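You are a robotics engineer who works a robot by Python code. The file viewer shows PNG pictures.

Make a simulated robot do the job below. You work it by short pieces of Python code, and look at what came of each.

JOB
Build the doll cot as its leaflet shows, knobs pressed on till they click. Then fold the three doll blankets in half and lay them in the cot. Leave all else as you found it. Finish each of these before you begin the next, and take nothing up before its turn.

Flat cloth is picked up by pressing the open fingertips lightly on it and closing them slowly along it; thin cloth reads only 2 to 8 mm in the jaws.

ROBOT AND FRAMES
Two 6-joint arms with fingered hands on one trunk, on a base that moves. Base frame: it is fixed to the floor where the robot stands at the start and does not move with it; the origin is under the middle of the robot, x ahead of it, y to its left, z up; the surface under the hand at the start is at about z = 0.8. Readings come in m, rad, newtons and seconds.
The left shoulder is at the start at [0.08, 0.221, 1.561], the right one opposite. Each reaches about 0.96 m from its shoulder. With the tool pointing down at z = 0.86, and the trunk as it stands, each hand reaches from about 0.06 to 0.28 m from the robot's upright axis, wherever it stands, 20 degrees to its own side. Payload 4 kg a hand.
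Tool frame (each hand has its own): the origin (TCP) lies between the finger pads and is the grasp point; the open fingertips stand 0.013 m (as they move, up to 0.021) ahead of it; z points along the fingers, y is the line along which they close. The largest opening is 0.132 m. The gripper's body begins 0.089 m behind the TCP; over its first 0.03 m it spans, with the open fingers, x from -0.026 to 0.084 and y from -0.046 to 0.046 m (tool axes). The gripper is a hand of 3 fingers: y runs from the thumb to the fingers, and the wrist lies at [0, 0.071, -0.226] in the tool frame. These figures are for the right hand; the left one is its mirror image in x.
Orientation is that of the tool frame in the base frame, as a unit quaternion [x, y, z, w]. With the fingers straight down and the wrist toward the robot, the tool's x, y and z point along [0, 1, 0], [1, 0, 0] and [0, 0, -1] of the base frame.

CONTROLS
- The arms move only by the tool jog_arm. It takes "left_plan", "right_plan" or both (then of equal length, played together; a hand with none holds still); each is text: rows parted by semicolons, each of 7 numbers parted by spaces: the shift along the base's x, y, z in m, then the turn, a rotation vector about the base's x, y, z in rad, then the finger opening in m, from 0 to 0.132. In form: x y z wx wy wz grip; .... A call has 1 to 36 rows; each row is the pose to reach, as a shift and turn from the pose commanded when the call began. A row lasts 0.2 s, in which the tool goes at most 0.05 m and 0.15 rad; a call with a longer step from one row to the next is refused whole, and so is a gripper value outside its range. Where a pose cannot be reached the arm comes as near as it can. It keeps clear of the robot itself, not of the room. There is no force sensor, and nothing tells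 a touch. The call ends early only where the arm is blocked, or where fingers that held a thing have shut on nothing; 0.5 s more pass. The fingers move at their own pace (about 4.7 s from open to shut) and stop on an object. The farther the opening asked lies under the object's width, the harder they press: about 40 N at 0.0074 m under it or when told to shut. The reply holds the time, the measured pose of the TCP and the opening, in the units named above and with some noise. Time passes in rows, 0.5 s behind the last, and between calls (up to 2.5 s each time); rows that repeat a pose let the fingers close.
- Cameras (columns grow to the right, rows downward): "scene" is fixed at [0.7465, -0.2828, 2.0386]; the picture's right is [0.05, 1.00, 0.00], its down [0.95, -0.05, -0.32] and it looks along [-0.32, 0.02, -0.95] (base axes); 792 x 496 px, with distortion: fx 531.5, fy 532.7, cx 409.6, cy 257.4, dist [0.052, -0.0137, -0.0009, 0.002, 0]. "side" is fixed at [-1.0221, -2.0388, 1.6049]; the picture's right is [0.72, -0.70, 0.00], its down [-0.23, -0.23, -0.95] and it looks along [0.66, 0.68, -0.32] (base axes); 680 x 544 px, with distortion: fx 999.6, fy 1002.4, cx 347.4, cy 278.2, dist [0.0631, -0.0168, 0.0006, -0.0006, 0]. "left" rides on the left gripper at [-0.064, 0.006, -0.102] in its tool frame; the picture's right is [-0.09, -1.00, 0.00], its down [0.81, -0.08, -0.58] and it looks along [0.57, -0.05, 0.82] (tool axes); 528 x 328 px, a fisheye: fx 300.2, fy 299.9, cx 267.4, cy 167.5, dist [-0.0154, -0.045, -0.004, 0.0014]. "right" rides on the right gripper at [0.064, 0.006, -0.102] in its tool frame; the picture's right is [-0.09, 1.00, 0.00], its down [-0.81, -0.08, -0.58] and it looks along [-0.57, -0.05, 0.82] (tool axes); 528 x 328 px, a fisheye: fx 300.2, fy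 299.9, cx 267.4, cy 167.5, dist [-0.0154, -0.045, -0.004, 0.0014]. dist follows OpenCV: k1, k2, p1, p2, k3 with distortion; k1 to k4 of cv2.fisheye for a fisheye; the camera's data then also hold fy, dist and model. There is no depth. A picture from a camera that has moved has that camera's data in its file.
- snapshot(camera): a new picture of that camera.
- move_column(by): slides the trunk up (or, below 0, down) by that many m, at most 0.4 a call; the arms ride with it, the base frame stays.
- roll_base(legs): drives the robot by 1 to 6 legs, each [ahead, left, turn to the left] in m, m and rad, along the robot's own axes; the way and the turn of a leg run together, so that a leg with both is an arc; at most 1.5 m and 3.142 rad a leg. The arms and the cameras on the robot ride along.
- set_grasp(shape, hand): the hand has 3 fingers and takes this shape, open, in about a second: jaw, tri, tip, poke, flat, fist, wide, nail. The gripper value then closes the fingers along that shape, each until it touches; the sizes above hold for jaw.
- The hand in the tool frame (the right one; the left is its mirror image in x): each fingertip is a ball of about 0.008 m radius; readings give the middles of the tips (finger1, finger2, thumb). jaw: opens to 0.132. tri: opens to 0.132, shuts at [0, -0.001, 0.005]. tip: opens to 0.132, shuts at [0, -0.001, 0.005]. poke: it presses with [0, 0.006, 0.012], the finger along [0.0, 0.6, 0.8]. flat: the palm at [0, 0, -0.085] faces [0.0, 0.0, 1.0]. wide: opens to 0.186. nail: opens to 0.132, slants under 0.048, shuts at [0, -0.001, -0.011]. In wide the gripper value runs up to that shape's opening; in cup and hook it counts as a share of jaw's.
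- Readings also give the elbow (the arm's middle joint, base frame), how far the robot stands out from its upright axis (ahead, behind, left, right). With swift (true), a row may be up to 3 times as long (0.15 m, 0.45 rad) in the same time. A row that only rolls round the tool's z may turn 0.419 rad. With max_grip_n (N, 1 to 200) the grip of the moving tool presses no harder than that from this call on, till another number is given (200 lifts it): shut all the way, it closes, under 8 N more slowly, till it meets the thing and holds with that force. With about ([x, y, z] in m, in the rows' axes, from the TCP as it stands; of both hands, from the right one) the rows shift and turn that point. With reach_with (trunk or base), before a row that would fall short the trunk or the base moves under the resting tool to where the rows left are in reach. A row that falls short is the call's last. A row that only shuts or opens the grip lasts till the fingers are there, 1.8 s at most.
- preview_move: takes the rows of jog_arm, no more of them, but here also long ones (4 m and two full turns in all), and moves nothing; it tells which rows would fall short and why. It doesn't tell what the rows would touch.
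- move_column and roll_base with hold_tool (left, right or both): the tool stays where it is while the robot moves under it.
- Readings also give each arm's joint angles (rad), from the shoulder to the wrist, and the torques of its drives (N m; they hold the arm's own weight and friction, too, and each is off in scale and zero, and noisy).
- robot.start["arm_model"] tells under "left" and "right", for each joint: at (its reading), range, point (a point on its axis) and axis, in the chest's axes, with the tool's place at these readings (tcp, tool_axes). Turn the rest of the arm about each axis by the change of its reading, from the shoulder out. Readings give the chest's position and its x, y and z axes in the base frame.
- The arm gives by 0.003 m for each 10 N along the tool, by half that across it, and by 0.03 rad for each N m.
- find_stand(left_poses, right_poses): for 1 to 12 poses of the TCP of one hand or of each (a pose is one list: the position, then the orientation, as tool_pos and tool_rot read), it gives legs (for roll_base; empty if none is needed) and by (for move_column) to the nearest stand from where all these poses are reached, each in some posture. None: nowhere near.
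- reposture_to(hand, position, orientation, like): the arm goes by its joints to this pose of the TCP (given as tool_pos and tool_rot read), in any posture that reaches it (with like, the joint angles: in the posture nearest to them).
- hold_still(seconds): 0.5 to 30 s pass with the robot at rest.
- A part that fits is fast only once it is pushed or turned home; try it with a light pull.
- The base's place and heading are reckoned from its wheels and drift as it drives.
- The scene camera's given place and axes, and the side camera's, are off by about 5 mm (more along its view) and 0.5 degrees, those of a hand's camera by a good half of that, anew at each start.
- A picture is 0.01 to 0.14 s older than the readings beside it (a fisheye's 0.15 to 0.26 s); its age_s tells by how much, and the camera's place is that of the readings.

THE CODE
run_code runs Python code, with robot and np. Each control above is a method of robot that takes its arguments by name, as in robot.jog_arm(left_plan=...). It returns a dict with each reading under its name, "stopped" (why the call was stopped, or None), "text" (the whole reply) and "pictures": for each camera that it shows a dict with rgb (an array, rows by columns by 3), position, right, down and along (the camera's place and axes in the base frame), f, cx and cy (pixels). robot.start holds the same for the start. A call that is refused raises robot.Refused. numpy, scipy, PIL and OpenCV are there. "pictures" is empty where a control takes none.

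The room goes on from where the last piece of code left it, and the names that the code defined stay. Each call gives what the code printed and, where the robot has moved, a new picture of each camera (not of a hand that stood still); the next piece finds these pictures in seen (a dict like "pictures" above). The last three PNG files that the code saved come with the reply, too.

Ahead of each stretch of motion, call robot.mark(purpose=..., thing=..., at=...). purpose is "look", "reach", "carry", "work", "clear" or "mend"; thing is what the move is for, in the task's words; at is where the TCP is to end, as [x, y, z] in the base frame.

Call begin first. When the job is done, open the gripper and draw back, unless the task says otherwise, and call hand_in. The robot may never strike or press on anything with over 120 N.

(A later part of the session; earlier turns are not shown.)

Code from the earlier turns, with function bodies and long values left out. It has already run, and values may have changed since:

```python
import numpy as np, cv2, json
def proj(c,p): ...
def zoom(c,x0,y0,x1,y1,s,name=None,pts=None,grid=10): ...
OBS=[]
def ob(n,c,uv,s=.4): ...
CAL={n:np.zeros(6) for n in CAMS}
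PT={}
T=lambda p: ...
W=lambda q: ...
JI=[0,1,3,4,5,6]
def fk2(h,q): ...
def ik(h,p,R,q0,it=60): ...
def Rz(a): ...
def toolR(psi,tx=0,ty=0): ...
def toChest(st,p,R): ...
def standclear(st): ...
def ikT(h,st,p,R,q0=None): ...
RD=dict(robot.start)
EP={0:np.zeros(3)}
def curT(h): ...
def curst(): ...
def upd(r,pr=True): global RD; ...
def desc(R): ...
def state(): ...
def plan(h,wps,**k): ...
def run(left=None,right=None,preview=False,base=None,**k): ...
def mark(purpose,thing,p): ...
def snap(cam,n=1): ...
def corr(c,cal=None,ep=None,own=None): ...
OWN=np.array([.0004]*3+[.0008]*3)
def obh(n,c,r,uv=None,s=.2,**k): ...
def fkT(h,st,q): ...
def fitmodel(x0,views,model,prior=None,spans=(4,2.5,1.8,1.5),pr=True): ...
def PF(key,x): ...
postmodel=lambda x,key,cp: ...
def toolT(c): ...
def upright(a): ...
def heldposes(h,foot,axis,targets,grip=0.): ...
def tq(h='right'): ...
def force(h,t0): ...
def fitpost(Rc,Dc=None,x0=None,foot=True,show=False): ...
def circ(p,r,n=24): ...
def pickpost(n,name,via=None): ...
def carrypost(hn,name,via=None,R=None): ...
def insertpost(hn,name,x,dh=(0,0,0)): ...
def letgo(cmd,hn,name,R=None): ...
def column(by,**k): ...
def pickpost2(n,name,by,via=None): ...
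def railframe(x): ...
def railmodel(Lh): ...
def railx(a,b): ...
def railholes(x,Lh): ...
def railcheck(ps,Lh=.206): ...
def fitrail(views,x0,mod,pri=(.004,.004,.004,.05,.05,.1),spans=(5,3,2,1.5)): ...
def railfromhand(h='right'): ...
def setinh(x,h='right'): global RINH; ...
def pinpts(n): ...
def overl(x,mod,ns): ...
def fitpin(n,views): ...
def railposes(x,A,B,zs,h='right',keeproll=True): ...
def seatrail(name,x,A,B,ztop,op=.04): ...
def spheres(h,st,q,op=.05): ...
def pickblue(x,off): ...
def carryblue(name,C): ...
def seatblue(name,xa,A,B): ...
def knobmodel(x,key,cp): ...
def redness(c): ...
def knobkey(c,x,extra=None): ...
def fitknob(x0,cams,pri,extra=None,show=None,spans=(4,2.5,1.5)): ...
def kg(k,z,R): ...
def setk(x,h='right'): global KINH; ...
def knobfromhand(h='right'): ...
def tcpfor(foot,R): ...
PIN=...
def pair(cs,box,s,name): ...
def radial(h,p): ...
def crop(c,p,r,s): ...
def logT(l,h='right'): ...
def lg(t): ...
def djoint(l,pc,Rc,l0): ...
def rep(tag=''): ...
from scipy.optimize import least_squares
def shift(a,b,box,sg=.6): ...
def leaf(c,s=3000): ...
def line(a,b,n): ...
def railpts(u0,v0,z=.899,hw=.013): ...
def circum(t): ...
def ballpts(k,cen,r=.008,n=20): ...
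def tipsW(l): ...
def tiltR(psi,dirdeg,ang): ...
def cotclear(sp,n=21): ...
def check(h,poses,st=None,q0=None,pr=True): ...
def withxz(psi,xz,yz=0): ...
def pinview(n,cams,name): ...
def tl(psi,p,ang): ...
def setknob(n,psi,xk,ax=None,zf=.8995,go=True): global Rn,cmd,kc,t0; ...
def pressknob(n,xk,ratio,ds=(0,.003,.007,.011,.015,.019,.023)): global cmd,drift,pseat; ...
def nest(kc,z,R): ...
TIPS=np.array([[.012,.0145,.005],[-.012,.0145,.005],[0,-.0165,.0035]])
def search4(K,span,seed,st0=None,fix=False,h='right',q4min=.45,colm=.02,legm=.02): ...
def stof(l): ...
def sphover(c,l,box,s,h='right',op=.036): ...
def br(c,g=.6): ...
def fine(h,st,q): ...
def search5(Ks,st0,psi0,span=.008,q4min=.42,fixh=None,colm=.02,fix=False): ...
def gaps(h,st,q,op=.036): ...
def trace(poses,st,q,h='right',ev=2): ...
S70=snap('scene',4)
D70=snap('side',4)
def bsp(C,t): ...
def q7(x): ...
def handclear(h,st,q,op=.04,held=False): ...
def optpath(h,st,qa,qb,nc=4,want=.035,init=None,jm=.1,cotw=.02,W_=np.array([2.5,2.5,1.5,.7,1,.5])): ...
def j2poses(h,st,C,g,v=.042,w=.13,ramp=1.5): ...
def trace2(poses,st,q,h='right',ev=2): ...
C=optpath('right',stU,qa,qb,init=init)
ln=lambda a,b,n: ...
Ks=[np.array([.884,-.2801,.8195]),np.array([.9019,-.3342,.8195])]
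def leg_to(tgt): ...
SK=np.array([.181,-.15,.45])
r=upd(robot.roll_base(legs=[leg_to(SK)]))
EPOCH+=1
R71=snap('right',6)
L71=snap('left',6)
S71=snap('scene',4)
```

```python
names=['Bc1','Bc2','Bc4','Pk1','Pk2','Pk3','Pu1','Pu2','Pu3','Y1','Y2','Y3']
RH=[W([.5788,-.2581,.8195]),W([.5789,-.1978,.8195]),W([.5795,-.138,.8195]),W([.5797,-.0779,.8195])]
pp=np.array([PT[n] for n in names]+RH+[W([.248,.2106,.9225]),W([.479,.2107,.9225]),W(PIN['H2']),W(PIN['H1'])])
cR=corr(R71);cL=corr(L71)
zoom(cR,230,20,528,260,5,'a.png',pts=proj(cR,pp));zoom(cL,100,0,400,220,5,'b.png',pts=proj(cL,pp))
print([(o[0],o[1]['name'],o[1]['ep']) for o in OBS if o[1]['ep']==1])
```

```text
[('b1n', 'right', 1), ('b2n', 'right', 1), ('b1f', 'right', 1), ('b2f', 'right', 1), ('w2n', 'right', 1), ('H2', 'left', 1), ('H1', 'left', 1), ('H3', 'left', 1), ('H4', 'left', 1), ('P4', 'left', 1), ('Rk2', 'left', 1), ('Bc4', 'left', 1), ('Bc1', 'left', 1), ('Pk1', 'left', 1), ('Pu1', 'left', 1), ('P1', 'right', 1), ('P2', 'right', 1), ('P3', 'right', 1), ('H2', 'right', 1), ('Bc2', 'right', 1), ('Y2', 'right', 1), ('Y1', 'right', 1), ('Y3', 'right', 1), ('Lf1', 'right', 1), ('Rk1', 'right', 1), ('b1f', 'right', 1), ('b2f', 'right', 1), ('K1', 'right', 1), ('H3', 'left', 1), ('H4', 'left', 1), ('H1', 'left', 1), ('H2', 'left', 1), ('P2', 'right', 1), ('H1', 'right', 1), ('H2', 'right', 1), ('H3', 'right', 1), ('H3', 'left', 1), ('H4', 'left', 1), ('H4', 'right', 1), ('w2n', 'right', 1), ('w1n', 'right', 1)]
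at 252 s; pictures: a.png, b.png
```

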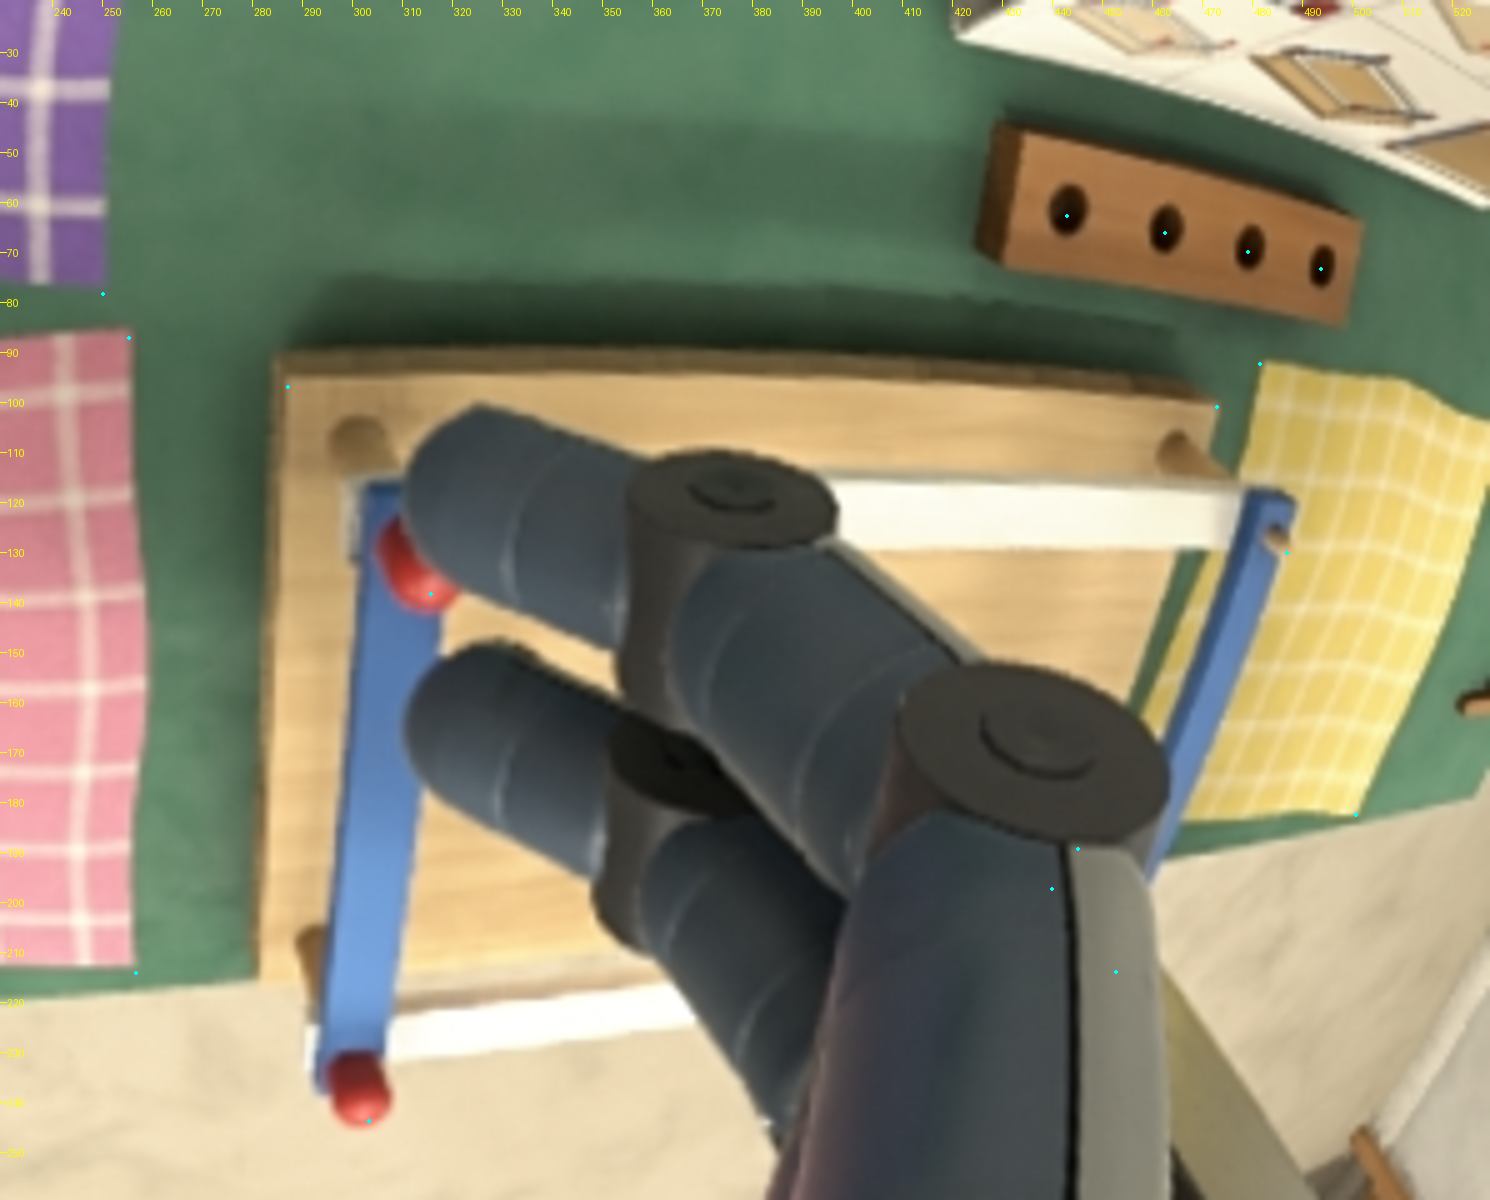

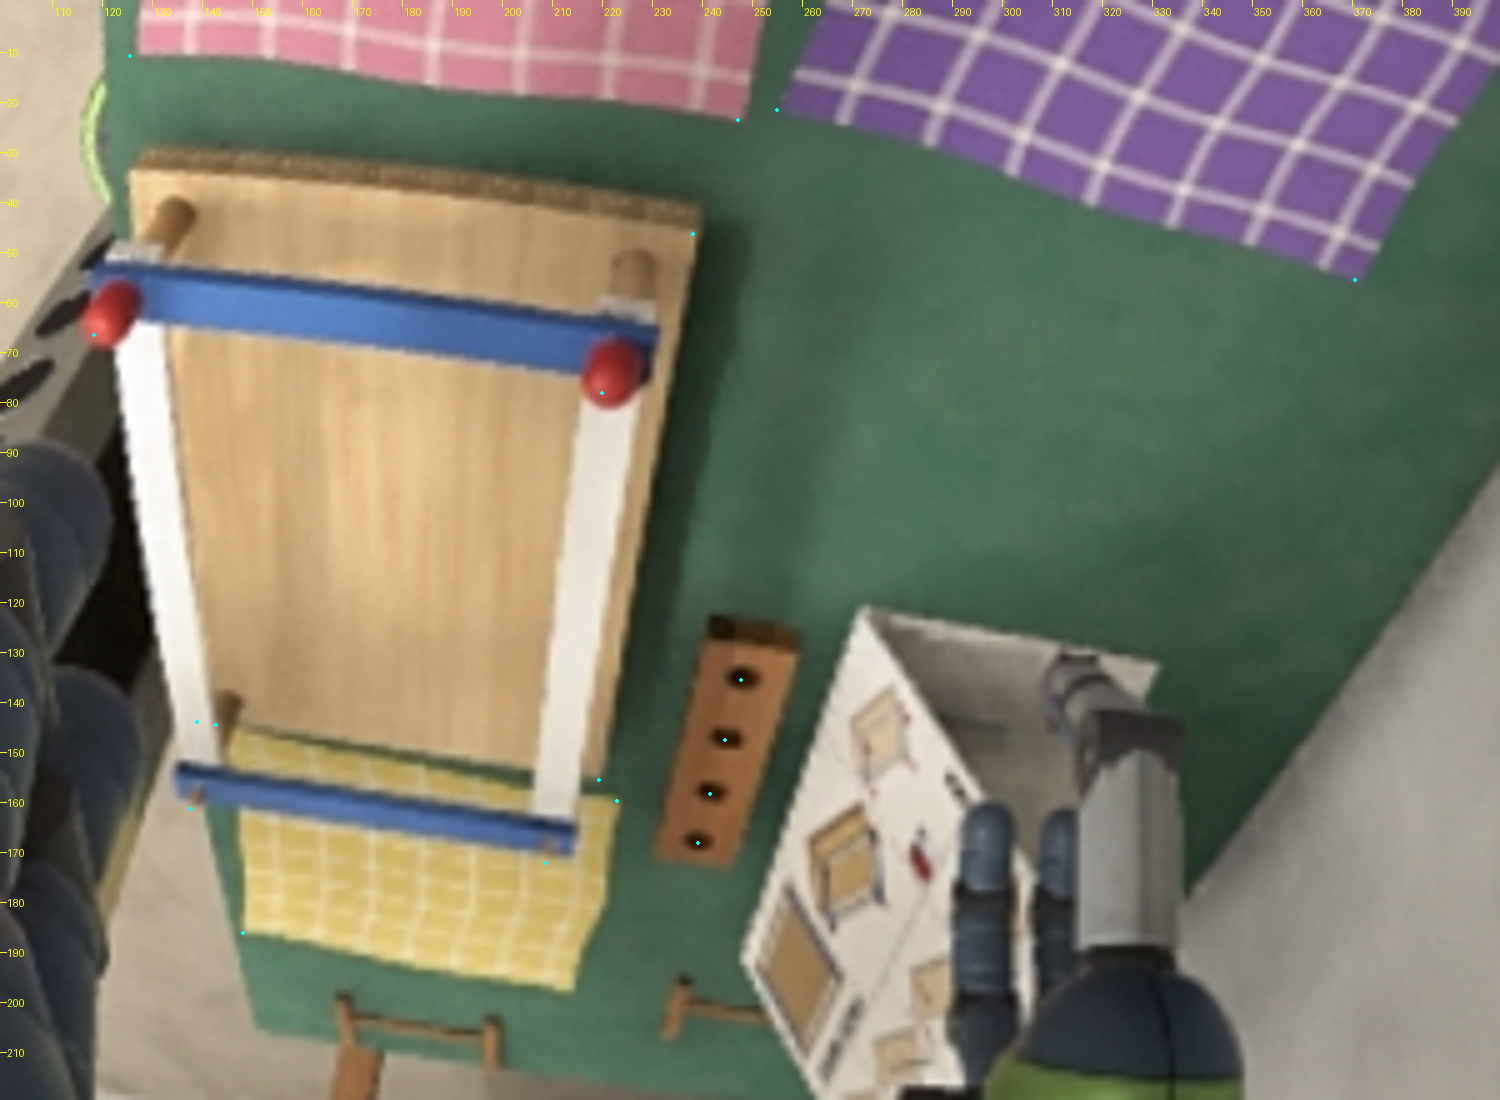

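```python
for i,p in enumerate(RH): PT['RH%d'%i]=np.array(p)
for i in range(4):
    obh('RH%d'%i,S71,.0095,span=2.);obh('RH%d'%i,R71,.0095,span=2.);obh('RH%d'%i,L71,.0095,span=1.5,s=.3)
for n,uv in dict(Pu1=(250.5,76.3),Pk1=(255.9,85.1),Pk2=(256.5,212.7),Y2=(481.7,91.7),Y3=(500.7,182.5),Bc4=(286.5,94.9),Bc2=(473.3,100.1)).items(): ob(n,R71,uv,.5)
for n,uv in dict(Pk2=(127.1,10.3),Pk1=(248.5,23.5),Pu1=(255.3,21.3),Pu2=(371.5,55.7),Bc4=(239.3,45.1),Y2=(222.9,159.1),Y3=(148.5,186.3)).items(): ob(n,L71,uv,.5)
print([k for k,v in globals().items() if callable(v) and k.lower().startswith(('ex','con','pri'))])
import copy;SAVE=copy.deepcopy((CAL,EP,PT))
def fitEP(k,cams):
    "only the epoch and the pictures' own small errors, known points held fixed"
    os_=[o for o in OBS if any(o[1] is c for c in cams)]
    def f(x):
        r=[]
        for o in os_:
            j=[i for i,c in enumerate(cams) if c is o[1]][0]
            r+=list((proj(corr(o[1],None,x[:3],x[3+6*j:9+6*j]),PT[o[0]])-o[2])/o[3])
        return np.r_[r,x[3:]/np.tile(OWN,len(cams))]
    s=least_squares(f,np.r_[EP[k],np.zeros(6*len(cams))],loss='soft_l1',f_scale=2,x_scale=.001);EP[k]=s.x[:3]
    for j,c in enumerate(cams): c['own']=s.x[3+6*j:9+6*j]
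    print('EP',EP[k],'sd',np.sqrt(np.diag(np.linalg.inv(s.jac.T@s.jac)))[:3]);print([(o[0],(s.fun[2*i:2*i+2]*o[3]).round(1).tolist()) for i,o in enumerate(os_)])
fitEP(2,[R71,L71]);state();print(OWN)
```

```text
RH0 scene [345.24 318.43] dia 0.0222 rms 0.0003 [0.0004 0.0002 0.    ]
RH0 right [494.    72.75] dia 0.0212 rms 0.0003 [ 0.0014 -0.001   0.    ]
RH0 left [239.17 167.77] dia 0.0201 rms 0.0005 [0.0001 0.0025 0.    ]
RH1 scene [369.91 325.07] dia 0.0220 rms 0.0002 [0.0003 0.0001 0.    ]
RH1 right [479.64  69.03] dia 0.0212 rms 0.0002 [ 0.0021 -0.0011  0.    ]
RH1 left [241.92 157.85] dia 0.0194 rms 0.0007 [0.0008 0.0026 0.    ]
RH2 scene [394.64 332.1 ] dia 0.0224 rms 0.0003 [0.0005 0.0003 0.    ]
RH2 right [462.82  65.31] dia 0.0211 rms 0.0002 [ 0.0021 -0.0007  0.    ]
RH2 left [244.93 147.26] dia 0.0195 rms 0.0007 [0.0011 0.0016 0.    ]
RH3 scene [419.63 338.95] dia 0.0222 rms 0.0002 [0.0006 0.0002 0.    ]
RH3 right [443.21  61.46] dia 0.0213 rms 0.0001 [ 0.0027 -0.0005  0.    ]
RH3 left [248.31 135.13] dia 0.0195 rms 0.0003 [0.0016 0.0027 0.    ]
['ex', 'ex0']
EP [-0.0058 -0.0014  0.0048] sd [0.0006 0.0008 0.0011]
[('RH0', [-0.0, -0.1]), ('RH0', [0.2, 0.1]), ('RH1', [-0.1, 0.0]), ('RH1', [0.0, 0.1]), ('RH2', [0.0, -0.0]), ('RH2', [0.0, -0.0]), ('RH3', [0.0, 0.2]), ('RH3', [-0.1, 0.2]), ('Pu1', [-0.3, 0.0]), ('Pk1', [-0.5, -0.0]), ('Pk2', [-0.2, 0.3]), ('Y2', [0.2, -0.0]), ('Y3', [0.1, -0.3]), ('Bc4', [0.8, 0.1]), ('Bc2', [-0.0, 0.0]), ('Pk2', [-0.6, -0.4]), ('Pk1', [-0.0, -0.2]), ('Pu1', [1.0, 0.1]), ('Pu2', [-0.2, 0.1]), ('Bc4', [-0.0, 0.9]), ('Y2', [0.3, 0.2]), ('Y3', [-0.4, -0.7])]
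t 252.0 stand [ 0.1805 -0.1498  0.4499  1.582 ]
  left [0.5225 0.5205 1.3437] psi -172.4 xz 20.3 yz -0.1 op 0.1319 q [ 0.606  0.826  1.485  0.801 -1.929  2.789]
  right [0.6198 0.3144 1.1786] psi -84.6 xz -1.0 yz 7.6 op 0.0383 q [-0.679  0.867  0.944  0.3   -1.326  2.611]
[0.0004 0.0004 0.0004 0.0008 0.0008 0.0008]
at 252 s; pictures: none, as the robot has not moved
```

```python
print(TIPS)
st=curst()
for span in(.003,.004,.005):
    s4=search5(Ks[:1],st,-5,span=span,colm=0,fix=True)
for span in(.004,.0052,.0065):
    s3=search5(Ks[1:],st,-5,span=span,colm=0,fix=True)
```

```text
[[ 0.012   0.0145  0.005 ]
 [-0.012   0.0145  0.005 ]
 [ 0.     -0.0165  0.0035]]
ok clear 0.0158 [ 0.181 -0.15   0.45 ]
    chest 1.476 psi -5.5 xz 0.0 yz 8.3 [ 0.4   0.74  0.42  0.08 -1.71  0.14] leaf 0.016 wall 0.016 rest 0.038
ok clear 0.0159 [ 0.181 -0.15   0.45 ]
    chest 1.477 psi -5.3 xz -0.2 yz 8.6 [ 0.4   0.73  0.42  0.07 -1.7   0.14] leaf 0.016 wall 0.017 rest 0.039
ok clear 0.0159 [ 0.181 -0.15   0.45 ]
    chest 1.477 psi -5.2 xz -0.2 yz 8.6 [ 0.4   0.73  0.42  0.07 -1.7   0.13] leaf 0.016 wall 0.017 rest 0.039
ok clear 0.0066 [ 0.181 -0.15   0.45 ]
    chest 1.462 psi 7.3 xz 0.0 yz 10.2 [ 0.48  0.75  0.43 -0.08 -1.71 -0.15] leaf 0.017 wall 0.007 rest 0.022
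ok clear 0.0157 [ 0.181 -0.15   0.45 ]
    chest 1.475 psi 8.2 xz 0.0 yz 12.4 [ 0.48  0.72  0.45 -0.08 -1.65 -0.16] leaf 0.016 wall 0.016 rest 0.024
ok clear 0.0172 [ 0.181 -0.15   0.45 ]
    chest 1.479 psi -2.0 xz -3.3 yz 13.0 [ 0.46  0.73  0.42 -0.04 -1.63  0.05] leaf 0.017 wall 0.017 rest 0.025
at 252 s; pictures: none, as the robot has not moved
```

```python
CH4=1.474;RG=withxz(-5.5,0,8.6);print(desc(RG))
stG=np.r_[curst()[:3],CH4];qG=s4[0][1]
for dz in(0,.01,.02,.03,.04):
    q,e=ik('right',*toChest(stG,Ks[0]+[0,0,dz],RG),qG);print(dz,q[JI].round(2),'e %.4f'%e,'arm %.3f wall %.3f hand %.3f cot %.3f'%gaps('right',stG,q))
stU=curst();pU=Ks[0]+[0,0,.03+stU[3]-CH4];qb,e=ik('right',*toChest(stU,pU,RG),qG);qa=np.array(RD['right_joint angles'])
C=optpath('right',stU,qa,qb,want=.04,init=C[1:-1]);P=j2poses('right',stU,C,.040);_=trace2(P,stU,qa)
run(right=P,preview=True)
```

```text
psi -5.5 xz 0.0 yz 8.6
0 [ 0.4   0.71  0.47  0.08 -1.73  0.14] e 0.0000 arm 0.012 wall 0.017 hand 0.039 cot 0.273
0.01 [ 0.4   0.67  0.58  0.08 -1.8   0.14] e 0.0000 arm 0.013 wall 0.017 hand 0.039 cot 0.261
0.02 [ 0.4   0.65  0.66  0.08 -1.85  0.15] e 0.0000 arm 0.016 wall 0.017 hand 0.039 cot 0.252
0.03 [ 0.4   0.63  0.72  0.08 -1.9   0.15] e 0.0000 arm 0.020 wall 0.017 hand 0.039 cot 0.246
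0.04 [ 0.4   0.61  0.78  0.08 -1.94  0.16] e 0.0000 arm 0.024 wall 0.016 hand 0.039 cot 0.241
0 [0.626 0.309 1.177] psi -83.9 xz -0.3 yz 8.1 [-0.66  0.86  0.94  0.3  -1.33  2.58] e0.000 m0.42 leaf 0.344 wall 0.263 cot 0.270
2 [0.686 0.262 1.148] psi -79.4 xz 2.3 yz 11.9 [-0.57  0.83  0.92  0.31 -1.36  2.39] e0.000 m0.61 leaf 0.274 wall 0.211 cot 0.272
4 [0.74  0.21  1.119] psi -74.5 xz 3.7 yz 15.6 [-0.48  0.8   0.9   0.31 -1.39  2.19] e0.000 m0.61 leaf 0.204 wall 0.164 cot 0.291
6 [0.789 0.152 1.09 ] psi -68.6 xz 3.8 yz 18.8 [-0.38  0.77  0.87  0.31 -1.43  1.98] e0.000 m0.58 leaf 0.134 wall 0.122 cot 0.314
8 [0.83  0.088 1.063] psi -61.1 xz 2.5 yz 20.9 [-0.27  0.74  0.85  0.32 -1.48  1.75] e0.000 m0.52 leaf 0.077 wall 0.086 cot 0.333
10 [0.863 0.019 1.037] psi -52.7 xz 0.5 yz 20.9 [-0.14  0.71  0.82  0.33 -1.55  1.5 ] e0.000 m0.46 leaf 0.066 wall 0.059 cot 0.346
12 [ 0.886 -0.053  1.007] psi -46.5 xz -0.6 yz 20.0 [-0.02  0.67  0.8   0.33 -1.59  1.27] e0.000 m0.42 leaf 0.040 wall 0.040 cot 0.338
14 [ 0.899 -0.124  0.972] psi -43.9 xz -0.4 yz 20.5 [ 0.1   0.63  0.77  0.3  -1.56  1.09] e0.000 m0.44 leaf 0.039 wall 0.031 cot 0.322
16 [ 0.903 -0.197  0.938] psi -39.6 xz -0.7 yz 22.0 [ 0.22  0.58  0.75  0.24 -1.54  0.9 ] e0.000 m0.47 leaf 0.040 wall 0.031 cot 0.307
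18 [ 0.9   -0.254  0.929] psi -25.9 xz -2.5 yz 19.6 [ 0.32  0.58  0.73  0.16 -1.63  0.59] e0.000 m0.38 leaf 0.037 wall 0.031 cot 0.312
20 [ 0.892 -0.274  0.942] psi -13.1 xz -2.1 yz 13.4 [ 0.37  0.6   0.72  0.11 -1.78  0.32] e0.000 m0.22 leaf 0.034 wall 0.023 cot 0.329
22 [ 0.884 -0.28   0.958] psi -5.5 xz -0.0 yz 8.6 [ 0.4   0.63  0.72  0.08 -1.9   0.15] e0.000 m0.11 leaf 0.034 wall 0.013 cot 0.342
every row is in reach
at 252 s; pictures: scene, side
```

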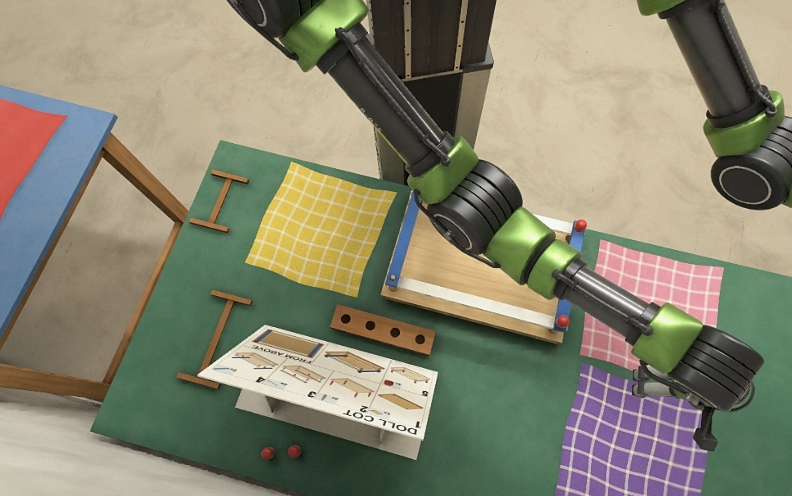

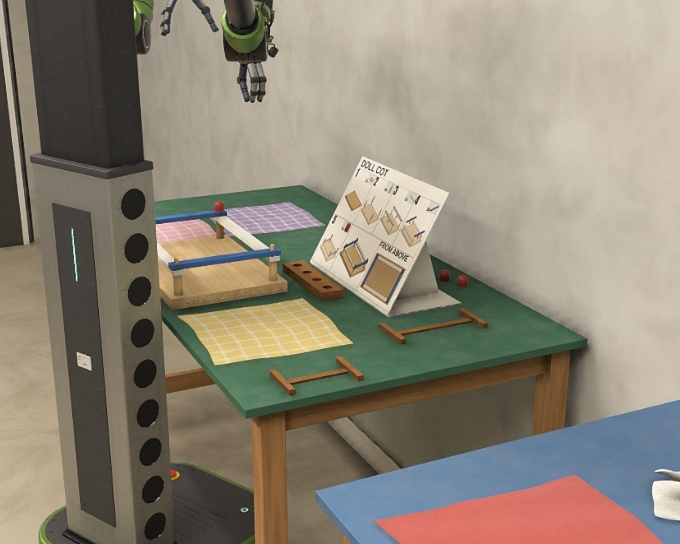

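```python
RU=withxz(-7,0,11.5);pU=Ks[0]+[0,0,.028+stU[3]-CH4];qb,e=ik('right',*toChest(stU,pU,RU),qG)
C=optpath('right',stU,qa,qb,want=.034,init=np.linspace(qa[JI],qb[JI],6)[1:-1]);P=j2poses('right',stU,C,.042,ramp=2.5);qe=trace2(P,stU,qa)
print('after column: arm %.3f wall %.3f hand %.3f cot %.3f'%gaps('right',stG,qe))
ok=min(min(x.min() for x in handclear('right',stU,ik('right',*toChest(stU,p,R),q7(bsp(C,i/(len(P)-1))))[0])[:2]) for i,(p,R,g) in enumerate(P));print(ok)
if ok>.02:
    mark('reach','knob',Ks[0]);run(right=P)
```

```text
0 [0.622 0.312 1.179] psi -84.2 xz -0.4 yz 7.9 [-0.67  0.86  0.94  0.3  -1.33  2.59] e0.000 m0.41 leaf 0.349 wall 0.267 cot 0.270
2 [0.67  0.275 1.159] psi -80.7 xz 2.5 yz 11.4 [-0.6   0.84  0.93  0.29 -1.36  2.44] e0.000 m0.56 leaf 0.294 wall 0.226 cot 0.271
4 [0.728 0.225 1.135] psi -75.7 xz 5.0 yz 16.1 [-0.52  0.81  0.92  0.27 -1.4   2.24] e0.000 m0.60 leaf 0.225 wall 0.178 cot 0.291
6 [0.78  0.169 1.111] psi -69.8 xz 5.8 yz 20.7 [-0.42  0.78  0.91  0.25 -1.45  2.03] e0.000 m0.56 leaf 0.156 wall 0.135 cot 0.316
8 [0.824 0.107 1.085] psi -62.5 xz 4.8 yz 24.7 [-0.32  0.74  0.89  0.24 -1.49  1.81] e0.000 m0.51 leaf 0.096 wall 0.099 cot 0.336
10 [0.858 0.041 1.057] psi -53.5 xz 2.0 yz 27.4 [-0.22  0.71  0.88  0.22 -1.55  1.58] e0.000 m0.46 leaf 0.067 wall 0.073 cot 0.344
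12 [ 0.881 -0.03   1.026] psi -43.2 xz -1.5 yz 27.7 [-0.11  0.67  0.86  0.2  -1.61  1.33] e0.000 m0.40 leaf 0.043 wall 0.055 cot 0.334
14 [ 0.896 -0.102  0.996] psi -32.4 xz -4.2 yz 25.5 [ 0.02  0.62  0.84  0.18 -1.66  1.04] e0.000 m0.34 leaf 0.036 wall 0.039 cot 0.323
16 [ 0.904 -0.178  0.971] psi -21.5 xz -4.3 yz 21.6 [ 0.17  0.59  0.84  0.15 -1.72  0.7 ] e0.000 m0.28 leaf 0.037 wall 0.028 cot 0.316
18 [ 0.895 -0.254  0.957] psi -10.6 xz -1.8 yz 15.1 [ 0.33  0.57  0.83  0.11 -1.82  0.32] e0.000 m0.18 leaf 0.033 wall 0.026 cot 0.322
20 [ 0.884 -0.28   0.956] psi -7.0 xz -0.0 yz 11.5 [ 0.4   0.57  0.82  0.09 -1.88  0.18] e0.000 m0.12 leaf 0.028 wall 0.024 cot 0.328
after column: arm 0.009 wall 0.028 hand 0.041 cot 0.229
0.02438305093450558
t 256.8 stand [ 0.1829 -0.1517  0.4499  1.582 ]
  left [0.5244 0.5204 1.3434] psi -172.4 xz 20.2 yz -0.0 op 0.1319 q [ 0.607  0.827  1.478  0.803 -1.927  2.786]
  right [ 0.8853 -0.2807  0.9554] psi -7.0 xz -0.1 yz 11.3 op 0.0419 q [ 0.391  0.553  0.862  0.091 -1.906  0.188]
at 257 s; pictures: scene, right, side
```

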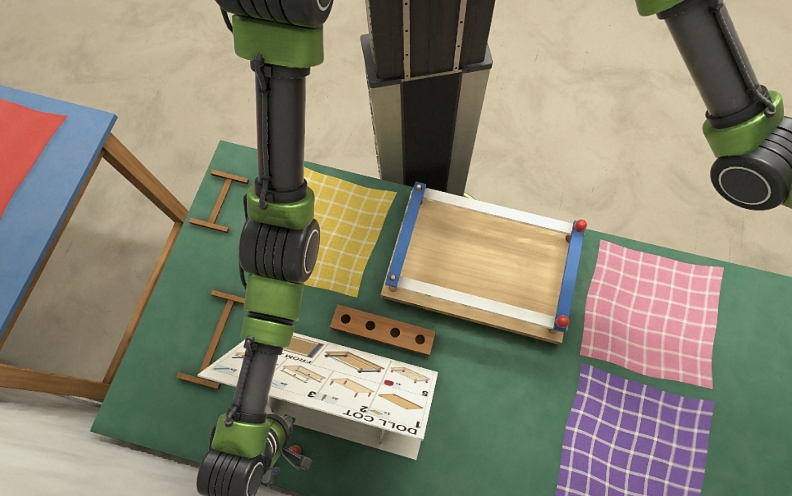

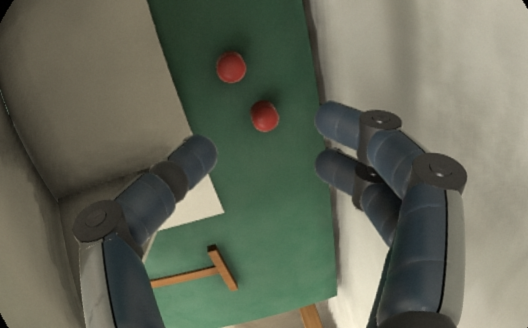

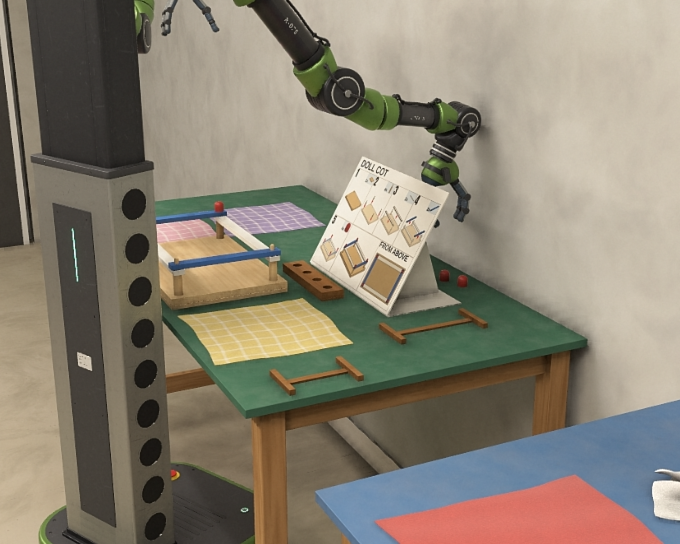

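```python
R72=snap('right',6);S72=snap('scene',4);D72=snap('side',6)
for k in Ks:
    x=fitknob(np.r_[W([k[0],k[1],.797]),0,0],[R72],np.array([.01,.01,.0003,.002,.002]),show='a.png');print(T(x[:3]).round(4),(T(x[:3])-k).round(4))
st=curst();q=np.array(RD['right_joint angles']);cD=corr(D72)
p_,R_,pts,axs=fk2('right',q);Rc=Rz(st[2]);o=np.array([st[0],st[1],st[3]]);w=Rc@pts[5]+o;e4=Rc@pts[4]+o;fa=(w-e4)/np.linalg.norm(w-e4)
t=np.linspace(.04,.30,53);r=np.where(t<=.085,.038,np.where(t<.195,.026,np.where(t<.23,.038,.047)))
A=W(w-fa*t[:,None]);n=np.cross(W(fa),A-cD['position']);n/=np.linalg.norm(n,axis=1)[:,None]
E=np.r_[A+n*r[:,None],A-n*r[:,None],ln([.790,-.44,1.063],[.790,-.018,1.063],20),ballpts(cD,W(w),.035,30)]
zoom(cD,300,50,500,240,7,'b.png',pts=proj(cD,E));print(w,p_,fkT('right',st,q)[0],curT('right')[0])
```

```text
fit [ 0.7527 -0.5403  0.802  -0.0004  0.0004] sd [0.0001 0.0003 0.001  0.0021 0.0021] med res 0.27 63
[ 0.8831 -0.2802  0.802 ] [-0.0009 -0.0001 -0.0175]
fit [ 0.7525 -0.5983  0.7972 -0.0003 -0.0002] sd [0.0001 0.0003 0.0006 0.0021 0.002 ] med res 0.29 63
[ 0.901  -0.3355  0.7972] [-0.0009 -0.0013 -0.0223]
[ 0.9074 -0.2823  1.1949] [ 0.5755 -0.4196 -0.6224] [ 0.8836 -0.2793  0.9596] [ 0.8853 -0.2807  0.9554]
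at 257 s; pictures: a.png, b.png
```

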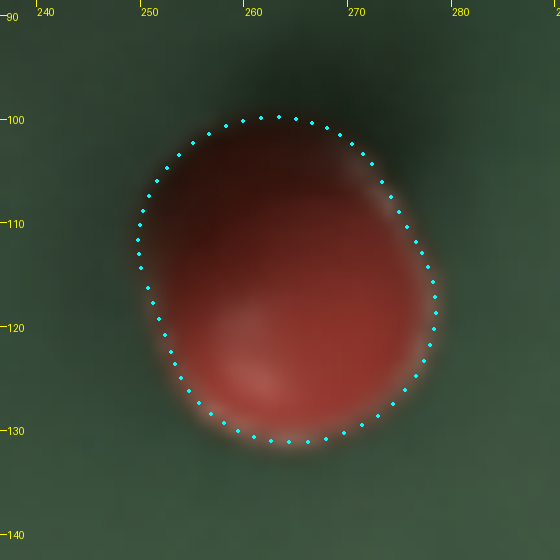

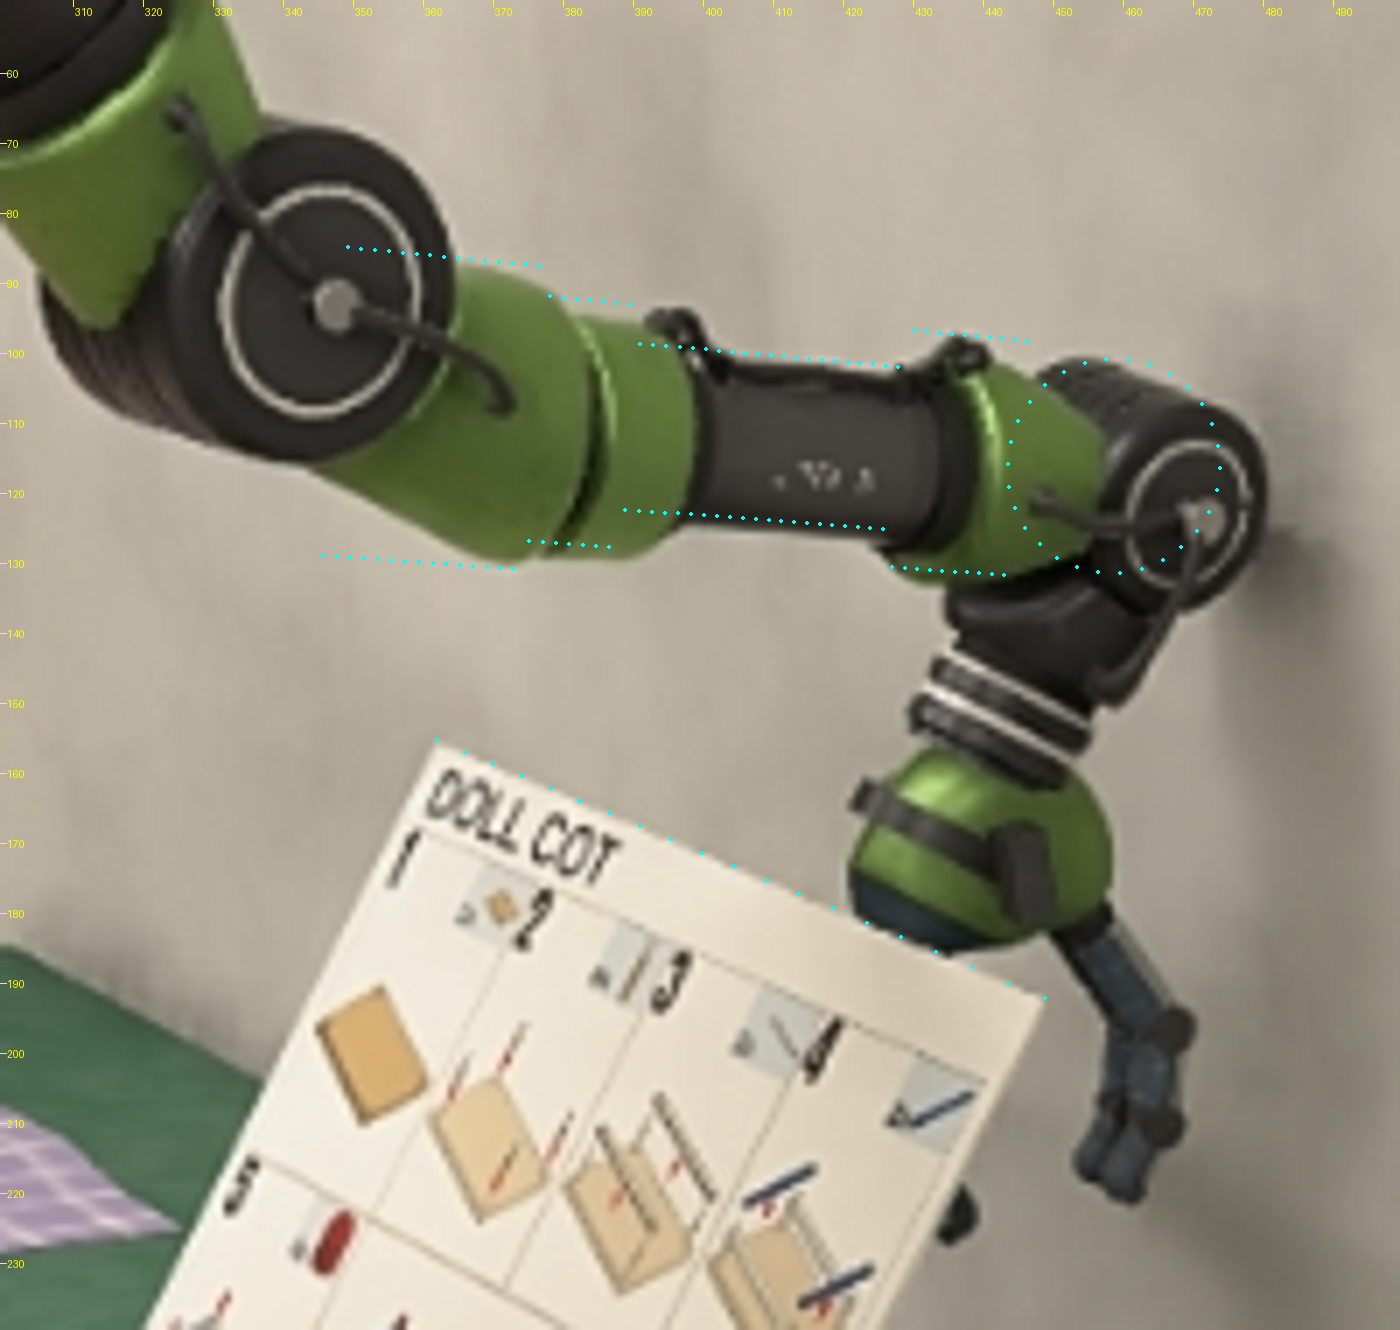

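```python
G4=np.array([.8831,-.2814,.8195]);RG=withxz(-5.5,0,8.8)
for CH in(1.478,1.482,1.486,1.490):
    print(CH,end=' ');run(right=plan('right',[(G4+[0,0,curst()[3]-CH],RG,.042)]),preview=True)
    stG=np.r_[curst()[:3],CH]
    for dz in(0,.015):
        q,e=ik('right',*toChest(stG,G4+[0,0,dz],RG),qG);print('   ',dz,q[JI].round(2),'e %.4f'%e,'arm %.3f wall %.3f hand %.3f cot %.3f'%gaps('right',stG,q))
```

```text
1.478 every row is in reach
    0 [ 0.4   0.69  0.49  0.08 -1.73  0.14] e 0.0000 arm 0.011 wall 0.019 hand 0.040 cot 0.272
    0.015 [ 0.4   0.64  0.63  0.08 -1.82  0.15] e 0.0000 arm 0.014 wall 0.018 hand 0.040 cot 0.256
1.482 every row is in reach
    0 [ 0.4   0.72  0.44  0.08 -1.7   0.14] e 0.0000 arm 0.014 wall 0.019 hand 0.040 cot 0.278
    0.015 [ 0.4   0.66  0.6   0.08 -1.8   0.15] e 0.0000 arm 0.015 wall 0.019 hand 0.040 cot 0.263
1.486 every row is in reach
    0 [ 0.4   0.74  0.37  0.08 -1.66  0.13] e 0.0000 arm 0.017 wall 0.019 hand 0.040 cot 0.287
    0.015 [ 0.4   0.67  0.57  0.08 -1.77  0.14] e 0.0000 arm 0.017 wall 0.019 hand 0.040 cot 0.271
1.49 every row is in reach
    0 [ 0.4   0.81  0.21  0.08 -1.57  0.13] e 0.0001 arm 0.023 wall 0.019 hand 0.040 cot 0.305
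    0.015 [ 0.4   0.68  0.53  0.08 -1.75  0.14] e 0.0000 arm 0.019 wall 0.019 hand 0.040 cot 0.278
at 257 s; pictures: scene, side
```

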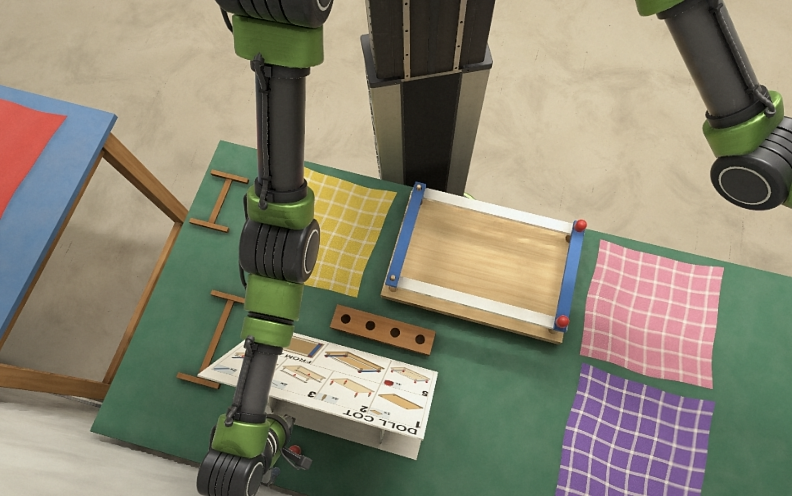

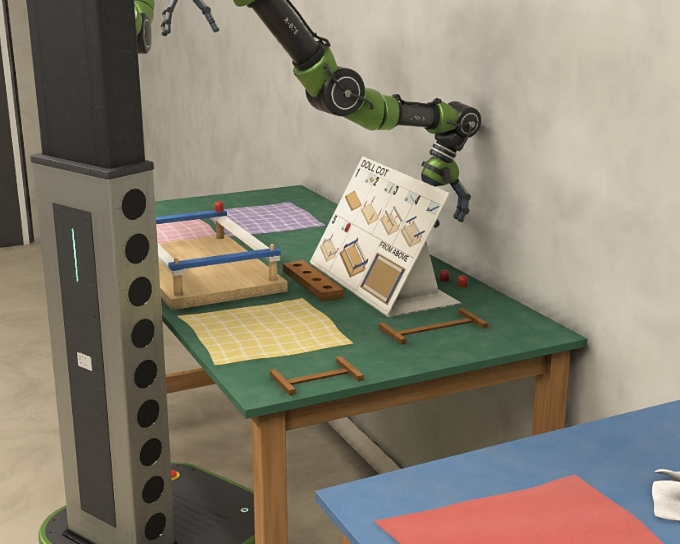

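```python
CH4=1.486;G4=np.array([.8824,-.2814,.8195])
mark('reach','knob',G4)
run(right=plan('right',[(G4+[0,0,curst()[3]-CH4+.016],RG,.042)],v=.012,w=.03))
print(curst()[3]-CH4,curT('right')[0][2]-G4[2]-.016)
column(-(curT('right')[0][2]-G4[2]-.016))
```

```text
t 258.6 stand [ 0.1831 -0.1517  0.4498  1.582 ]
  left [0.5239 0.52   1.3434] psi -172.4 xz 20.2 yz -0.0 op 0.1319 q [ 0.609  0.826  1.48   0.803 -1.929  2.786]
  right [ 0.8825 -0.2818  0.9314] psi -5.7 xz 0.0 yz 9.0 op 0.0419 q [ 0.394  0.627  0.656  0.082 -1.815  0.152]
0.09600000000000009 0.0959
t 260.5 stand [ 0.1825 -0.1521  0.4498  1.4861]
  left [0.5236 0.5198 1.248 ] psi -172.4 xz 20.3 yz -0.1 op 0.1319 q [ 0.609  0.827  1.48   0.803 -1.927  2.786]
  right [ 0.8821 -0.2814  0.836 ] psi -5.7 xz 0.0 yz 9.0 op 0.0419 q [ 0.393  0.627  0.658  0.084 -1.817  0.154]
at 260 s; pictures: scene, right, left, side
```

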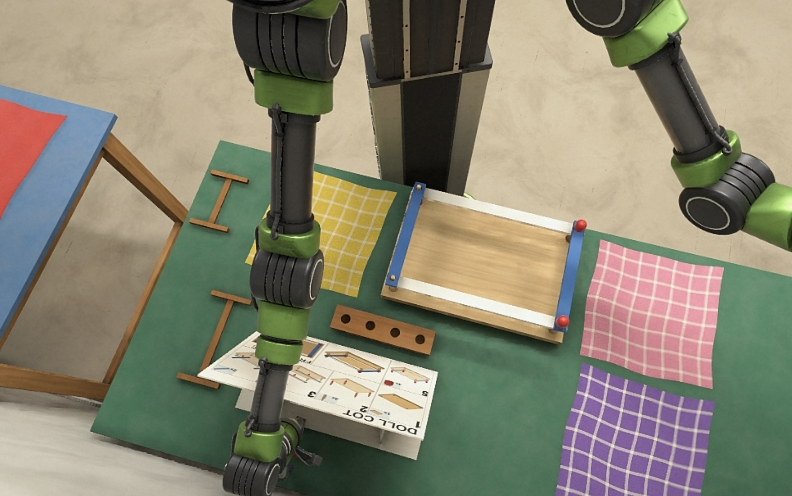

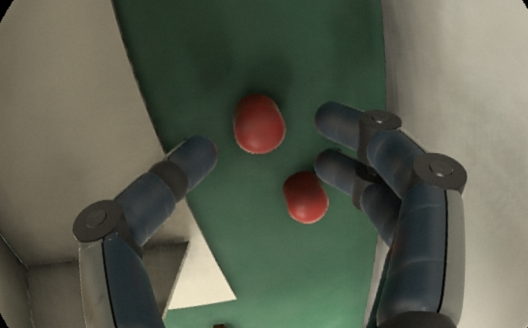

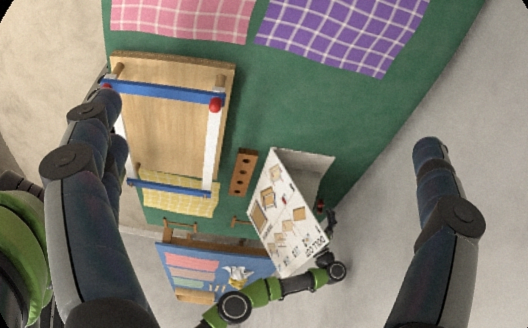

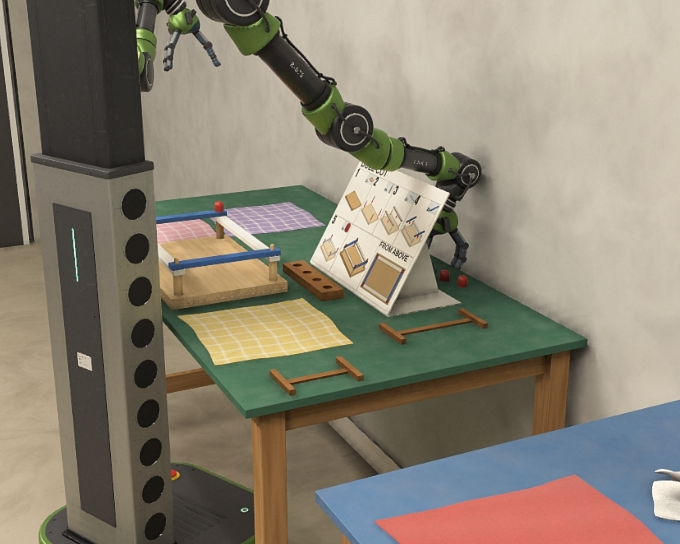

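```python
R73=snap('right',6);S73=snap('scene',4);D73=snap('side',6);L73=snap('left',6)
print('leaflet',shift(S70,S73,(190,360,230,390)),shift(S70,S73,(400,410,435,445)),shift(D70,D73,(420,190,440,215)),shift(D70,D73,(340,190,370,230)))
x4=fitknob(np.r_[W([.883,-.281,.797]),0,0],[R72,R73],np.array([.01,.01,.0005,.002,.002]),show='a.png');print(T(x4[:3]).round(4))
x3=fitknob(np.r_[W([.901,-.3355,.797]),0,0],[R72,R73],np.array([.01,.01,.0005,.002,.002]));print(T(x3[:3]).round(4))
zoom(corr(L73),240,220,370,310,10,'b.png')
```

```text
leaflet [-0.02 -0.  ] [ 0. -0.] [0.03 0.05] [ 0.03 -0.03]
fit [ 0.7522 -0.5411  0.7969 -0.0013 -0.0003] sd [0.0001 0.0001 0.0003 0.0034 0.0021] med res 0.75 118
[ 0.883  -0.2812  0.7969]
fit [ 0.7521 -0.5981  0.7971 -0.0008 -0.0002] sd [0.0001 0.0002 0.0003 0.0025 0.002 ] med res 0.55 121
[ 0.9005 -0.3354  0.7971]
at 260 s; pictures: a.png, b.png
```

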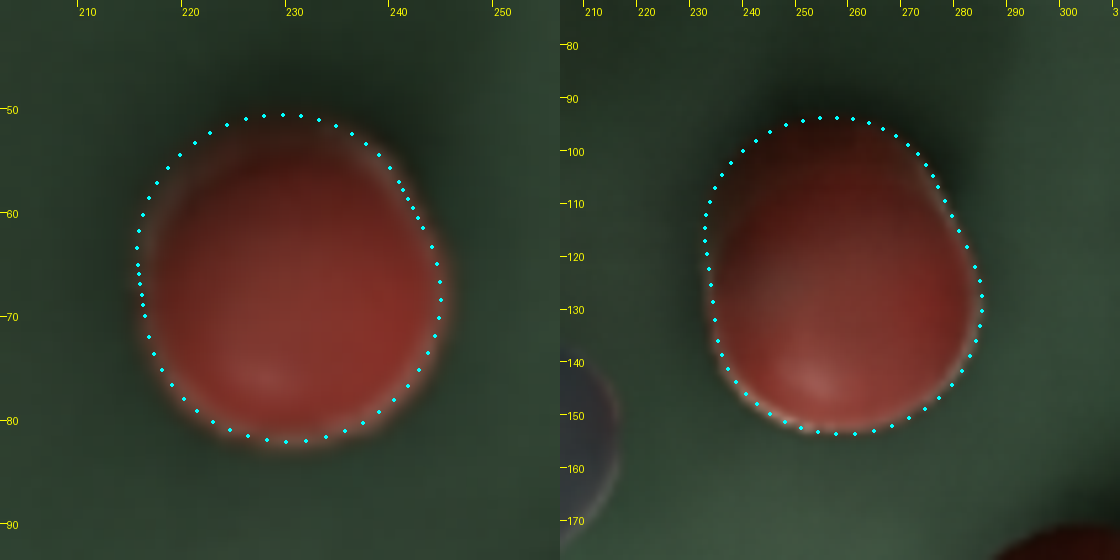

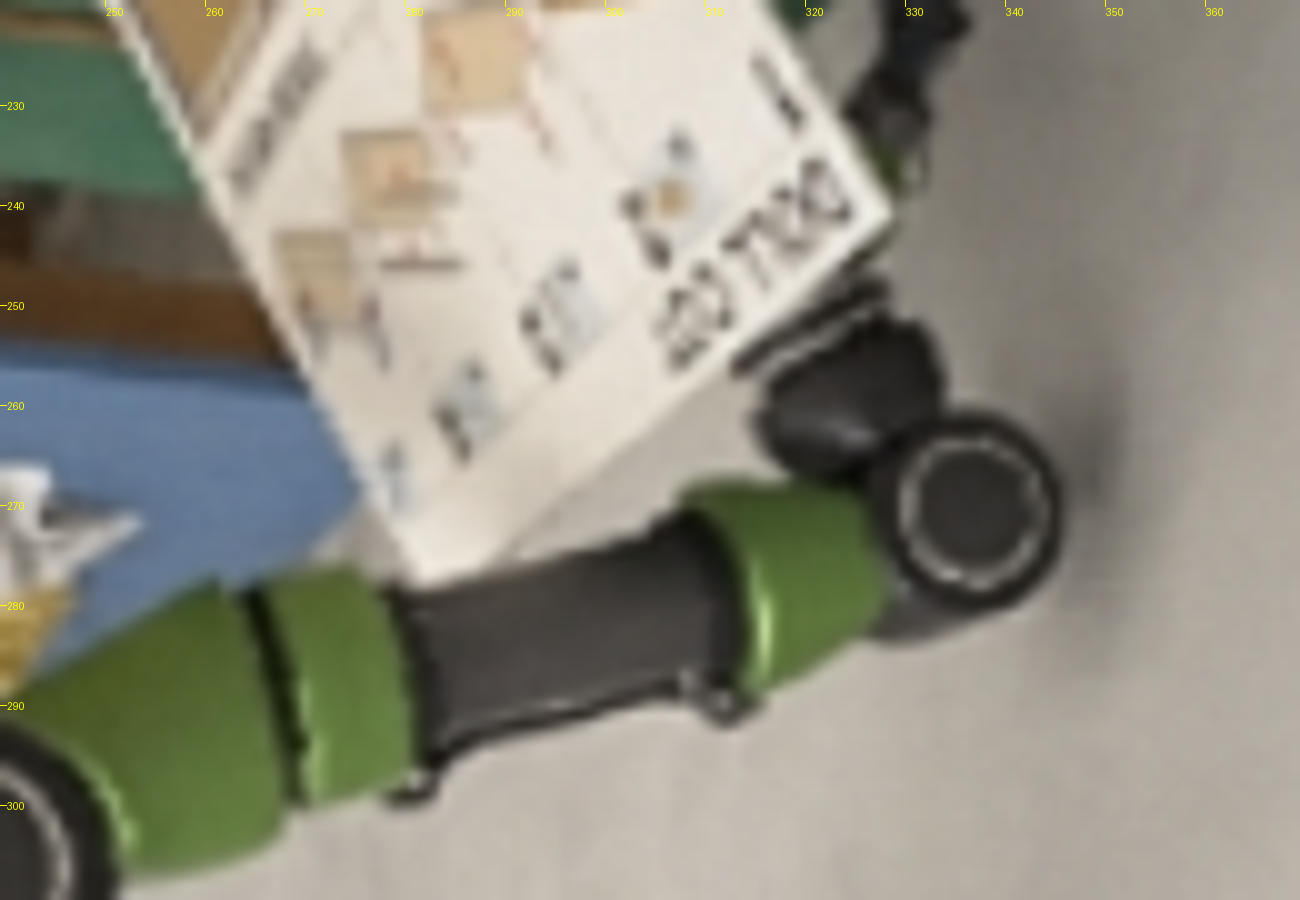

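```python
G4=np.array([.8822,-.2812,.8193])
P=plan('right',[(G4,RG,.042)],v=.006)
run(right=P+[(G4,RG,0.),(G4,RG,0.)],max_grip_n=15);print(RD['right_fingertips'])
```

```text
t 263.5 stand [ 0.1827 -0.152   0.4498  1.4861]
  left [0.5238 0.52   1.2472] psi -172.4 xz 20.2 yz -0.0 op 0.1319 q [ 0.609  0.826  1.48   0.803 -1.927  2.786]
  right [ 0.8823 -0.2812  0.8186] psi -5.1 xz -0.1 yz 8.9 op 0.016 q [ 0.393  0.686  0.492  0.077 -1.714  0.138]
[[0.0118, 0.0172, 0.0043], [-0.012, 0.0148, 0.005], [0.0, -0.0161, 0.0032]]
at 264 s; pictures: scene, right, side
```

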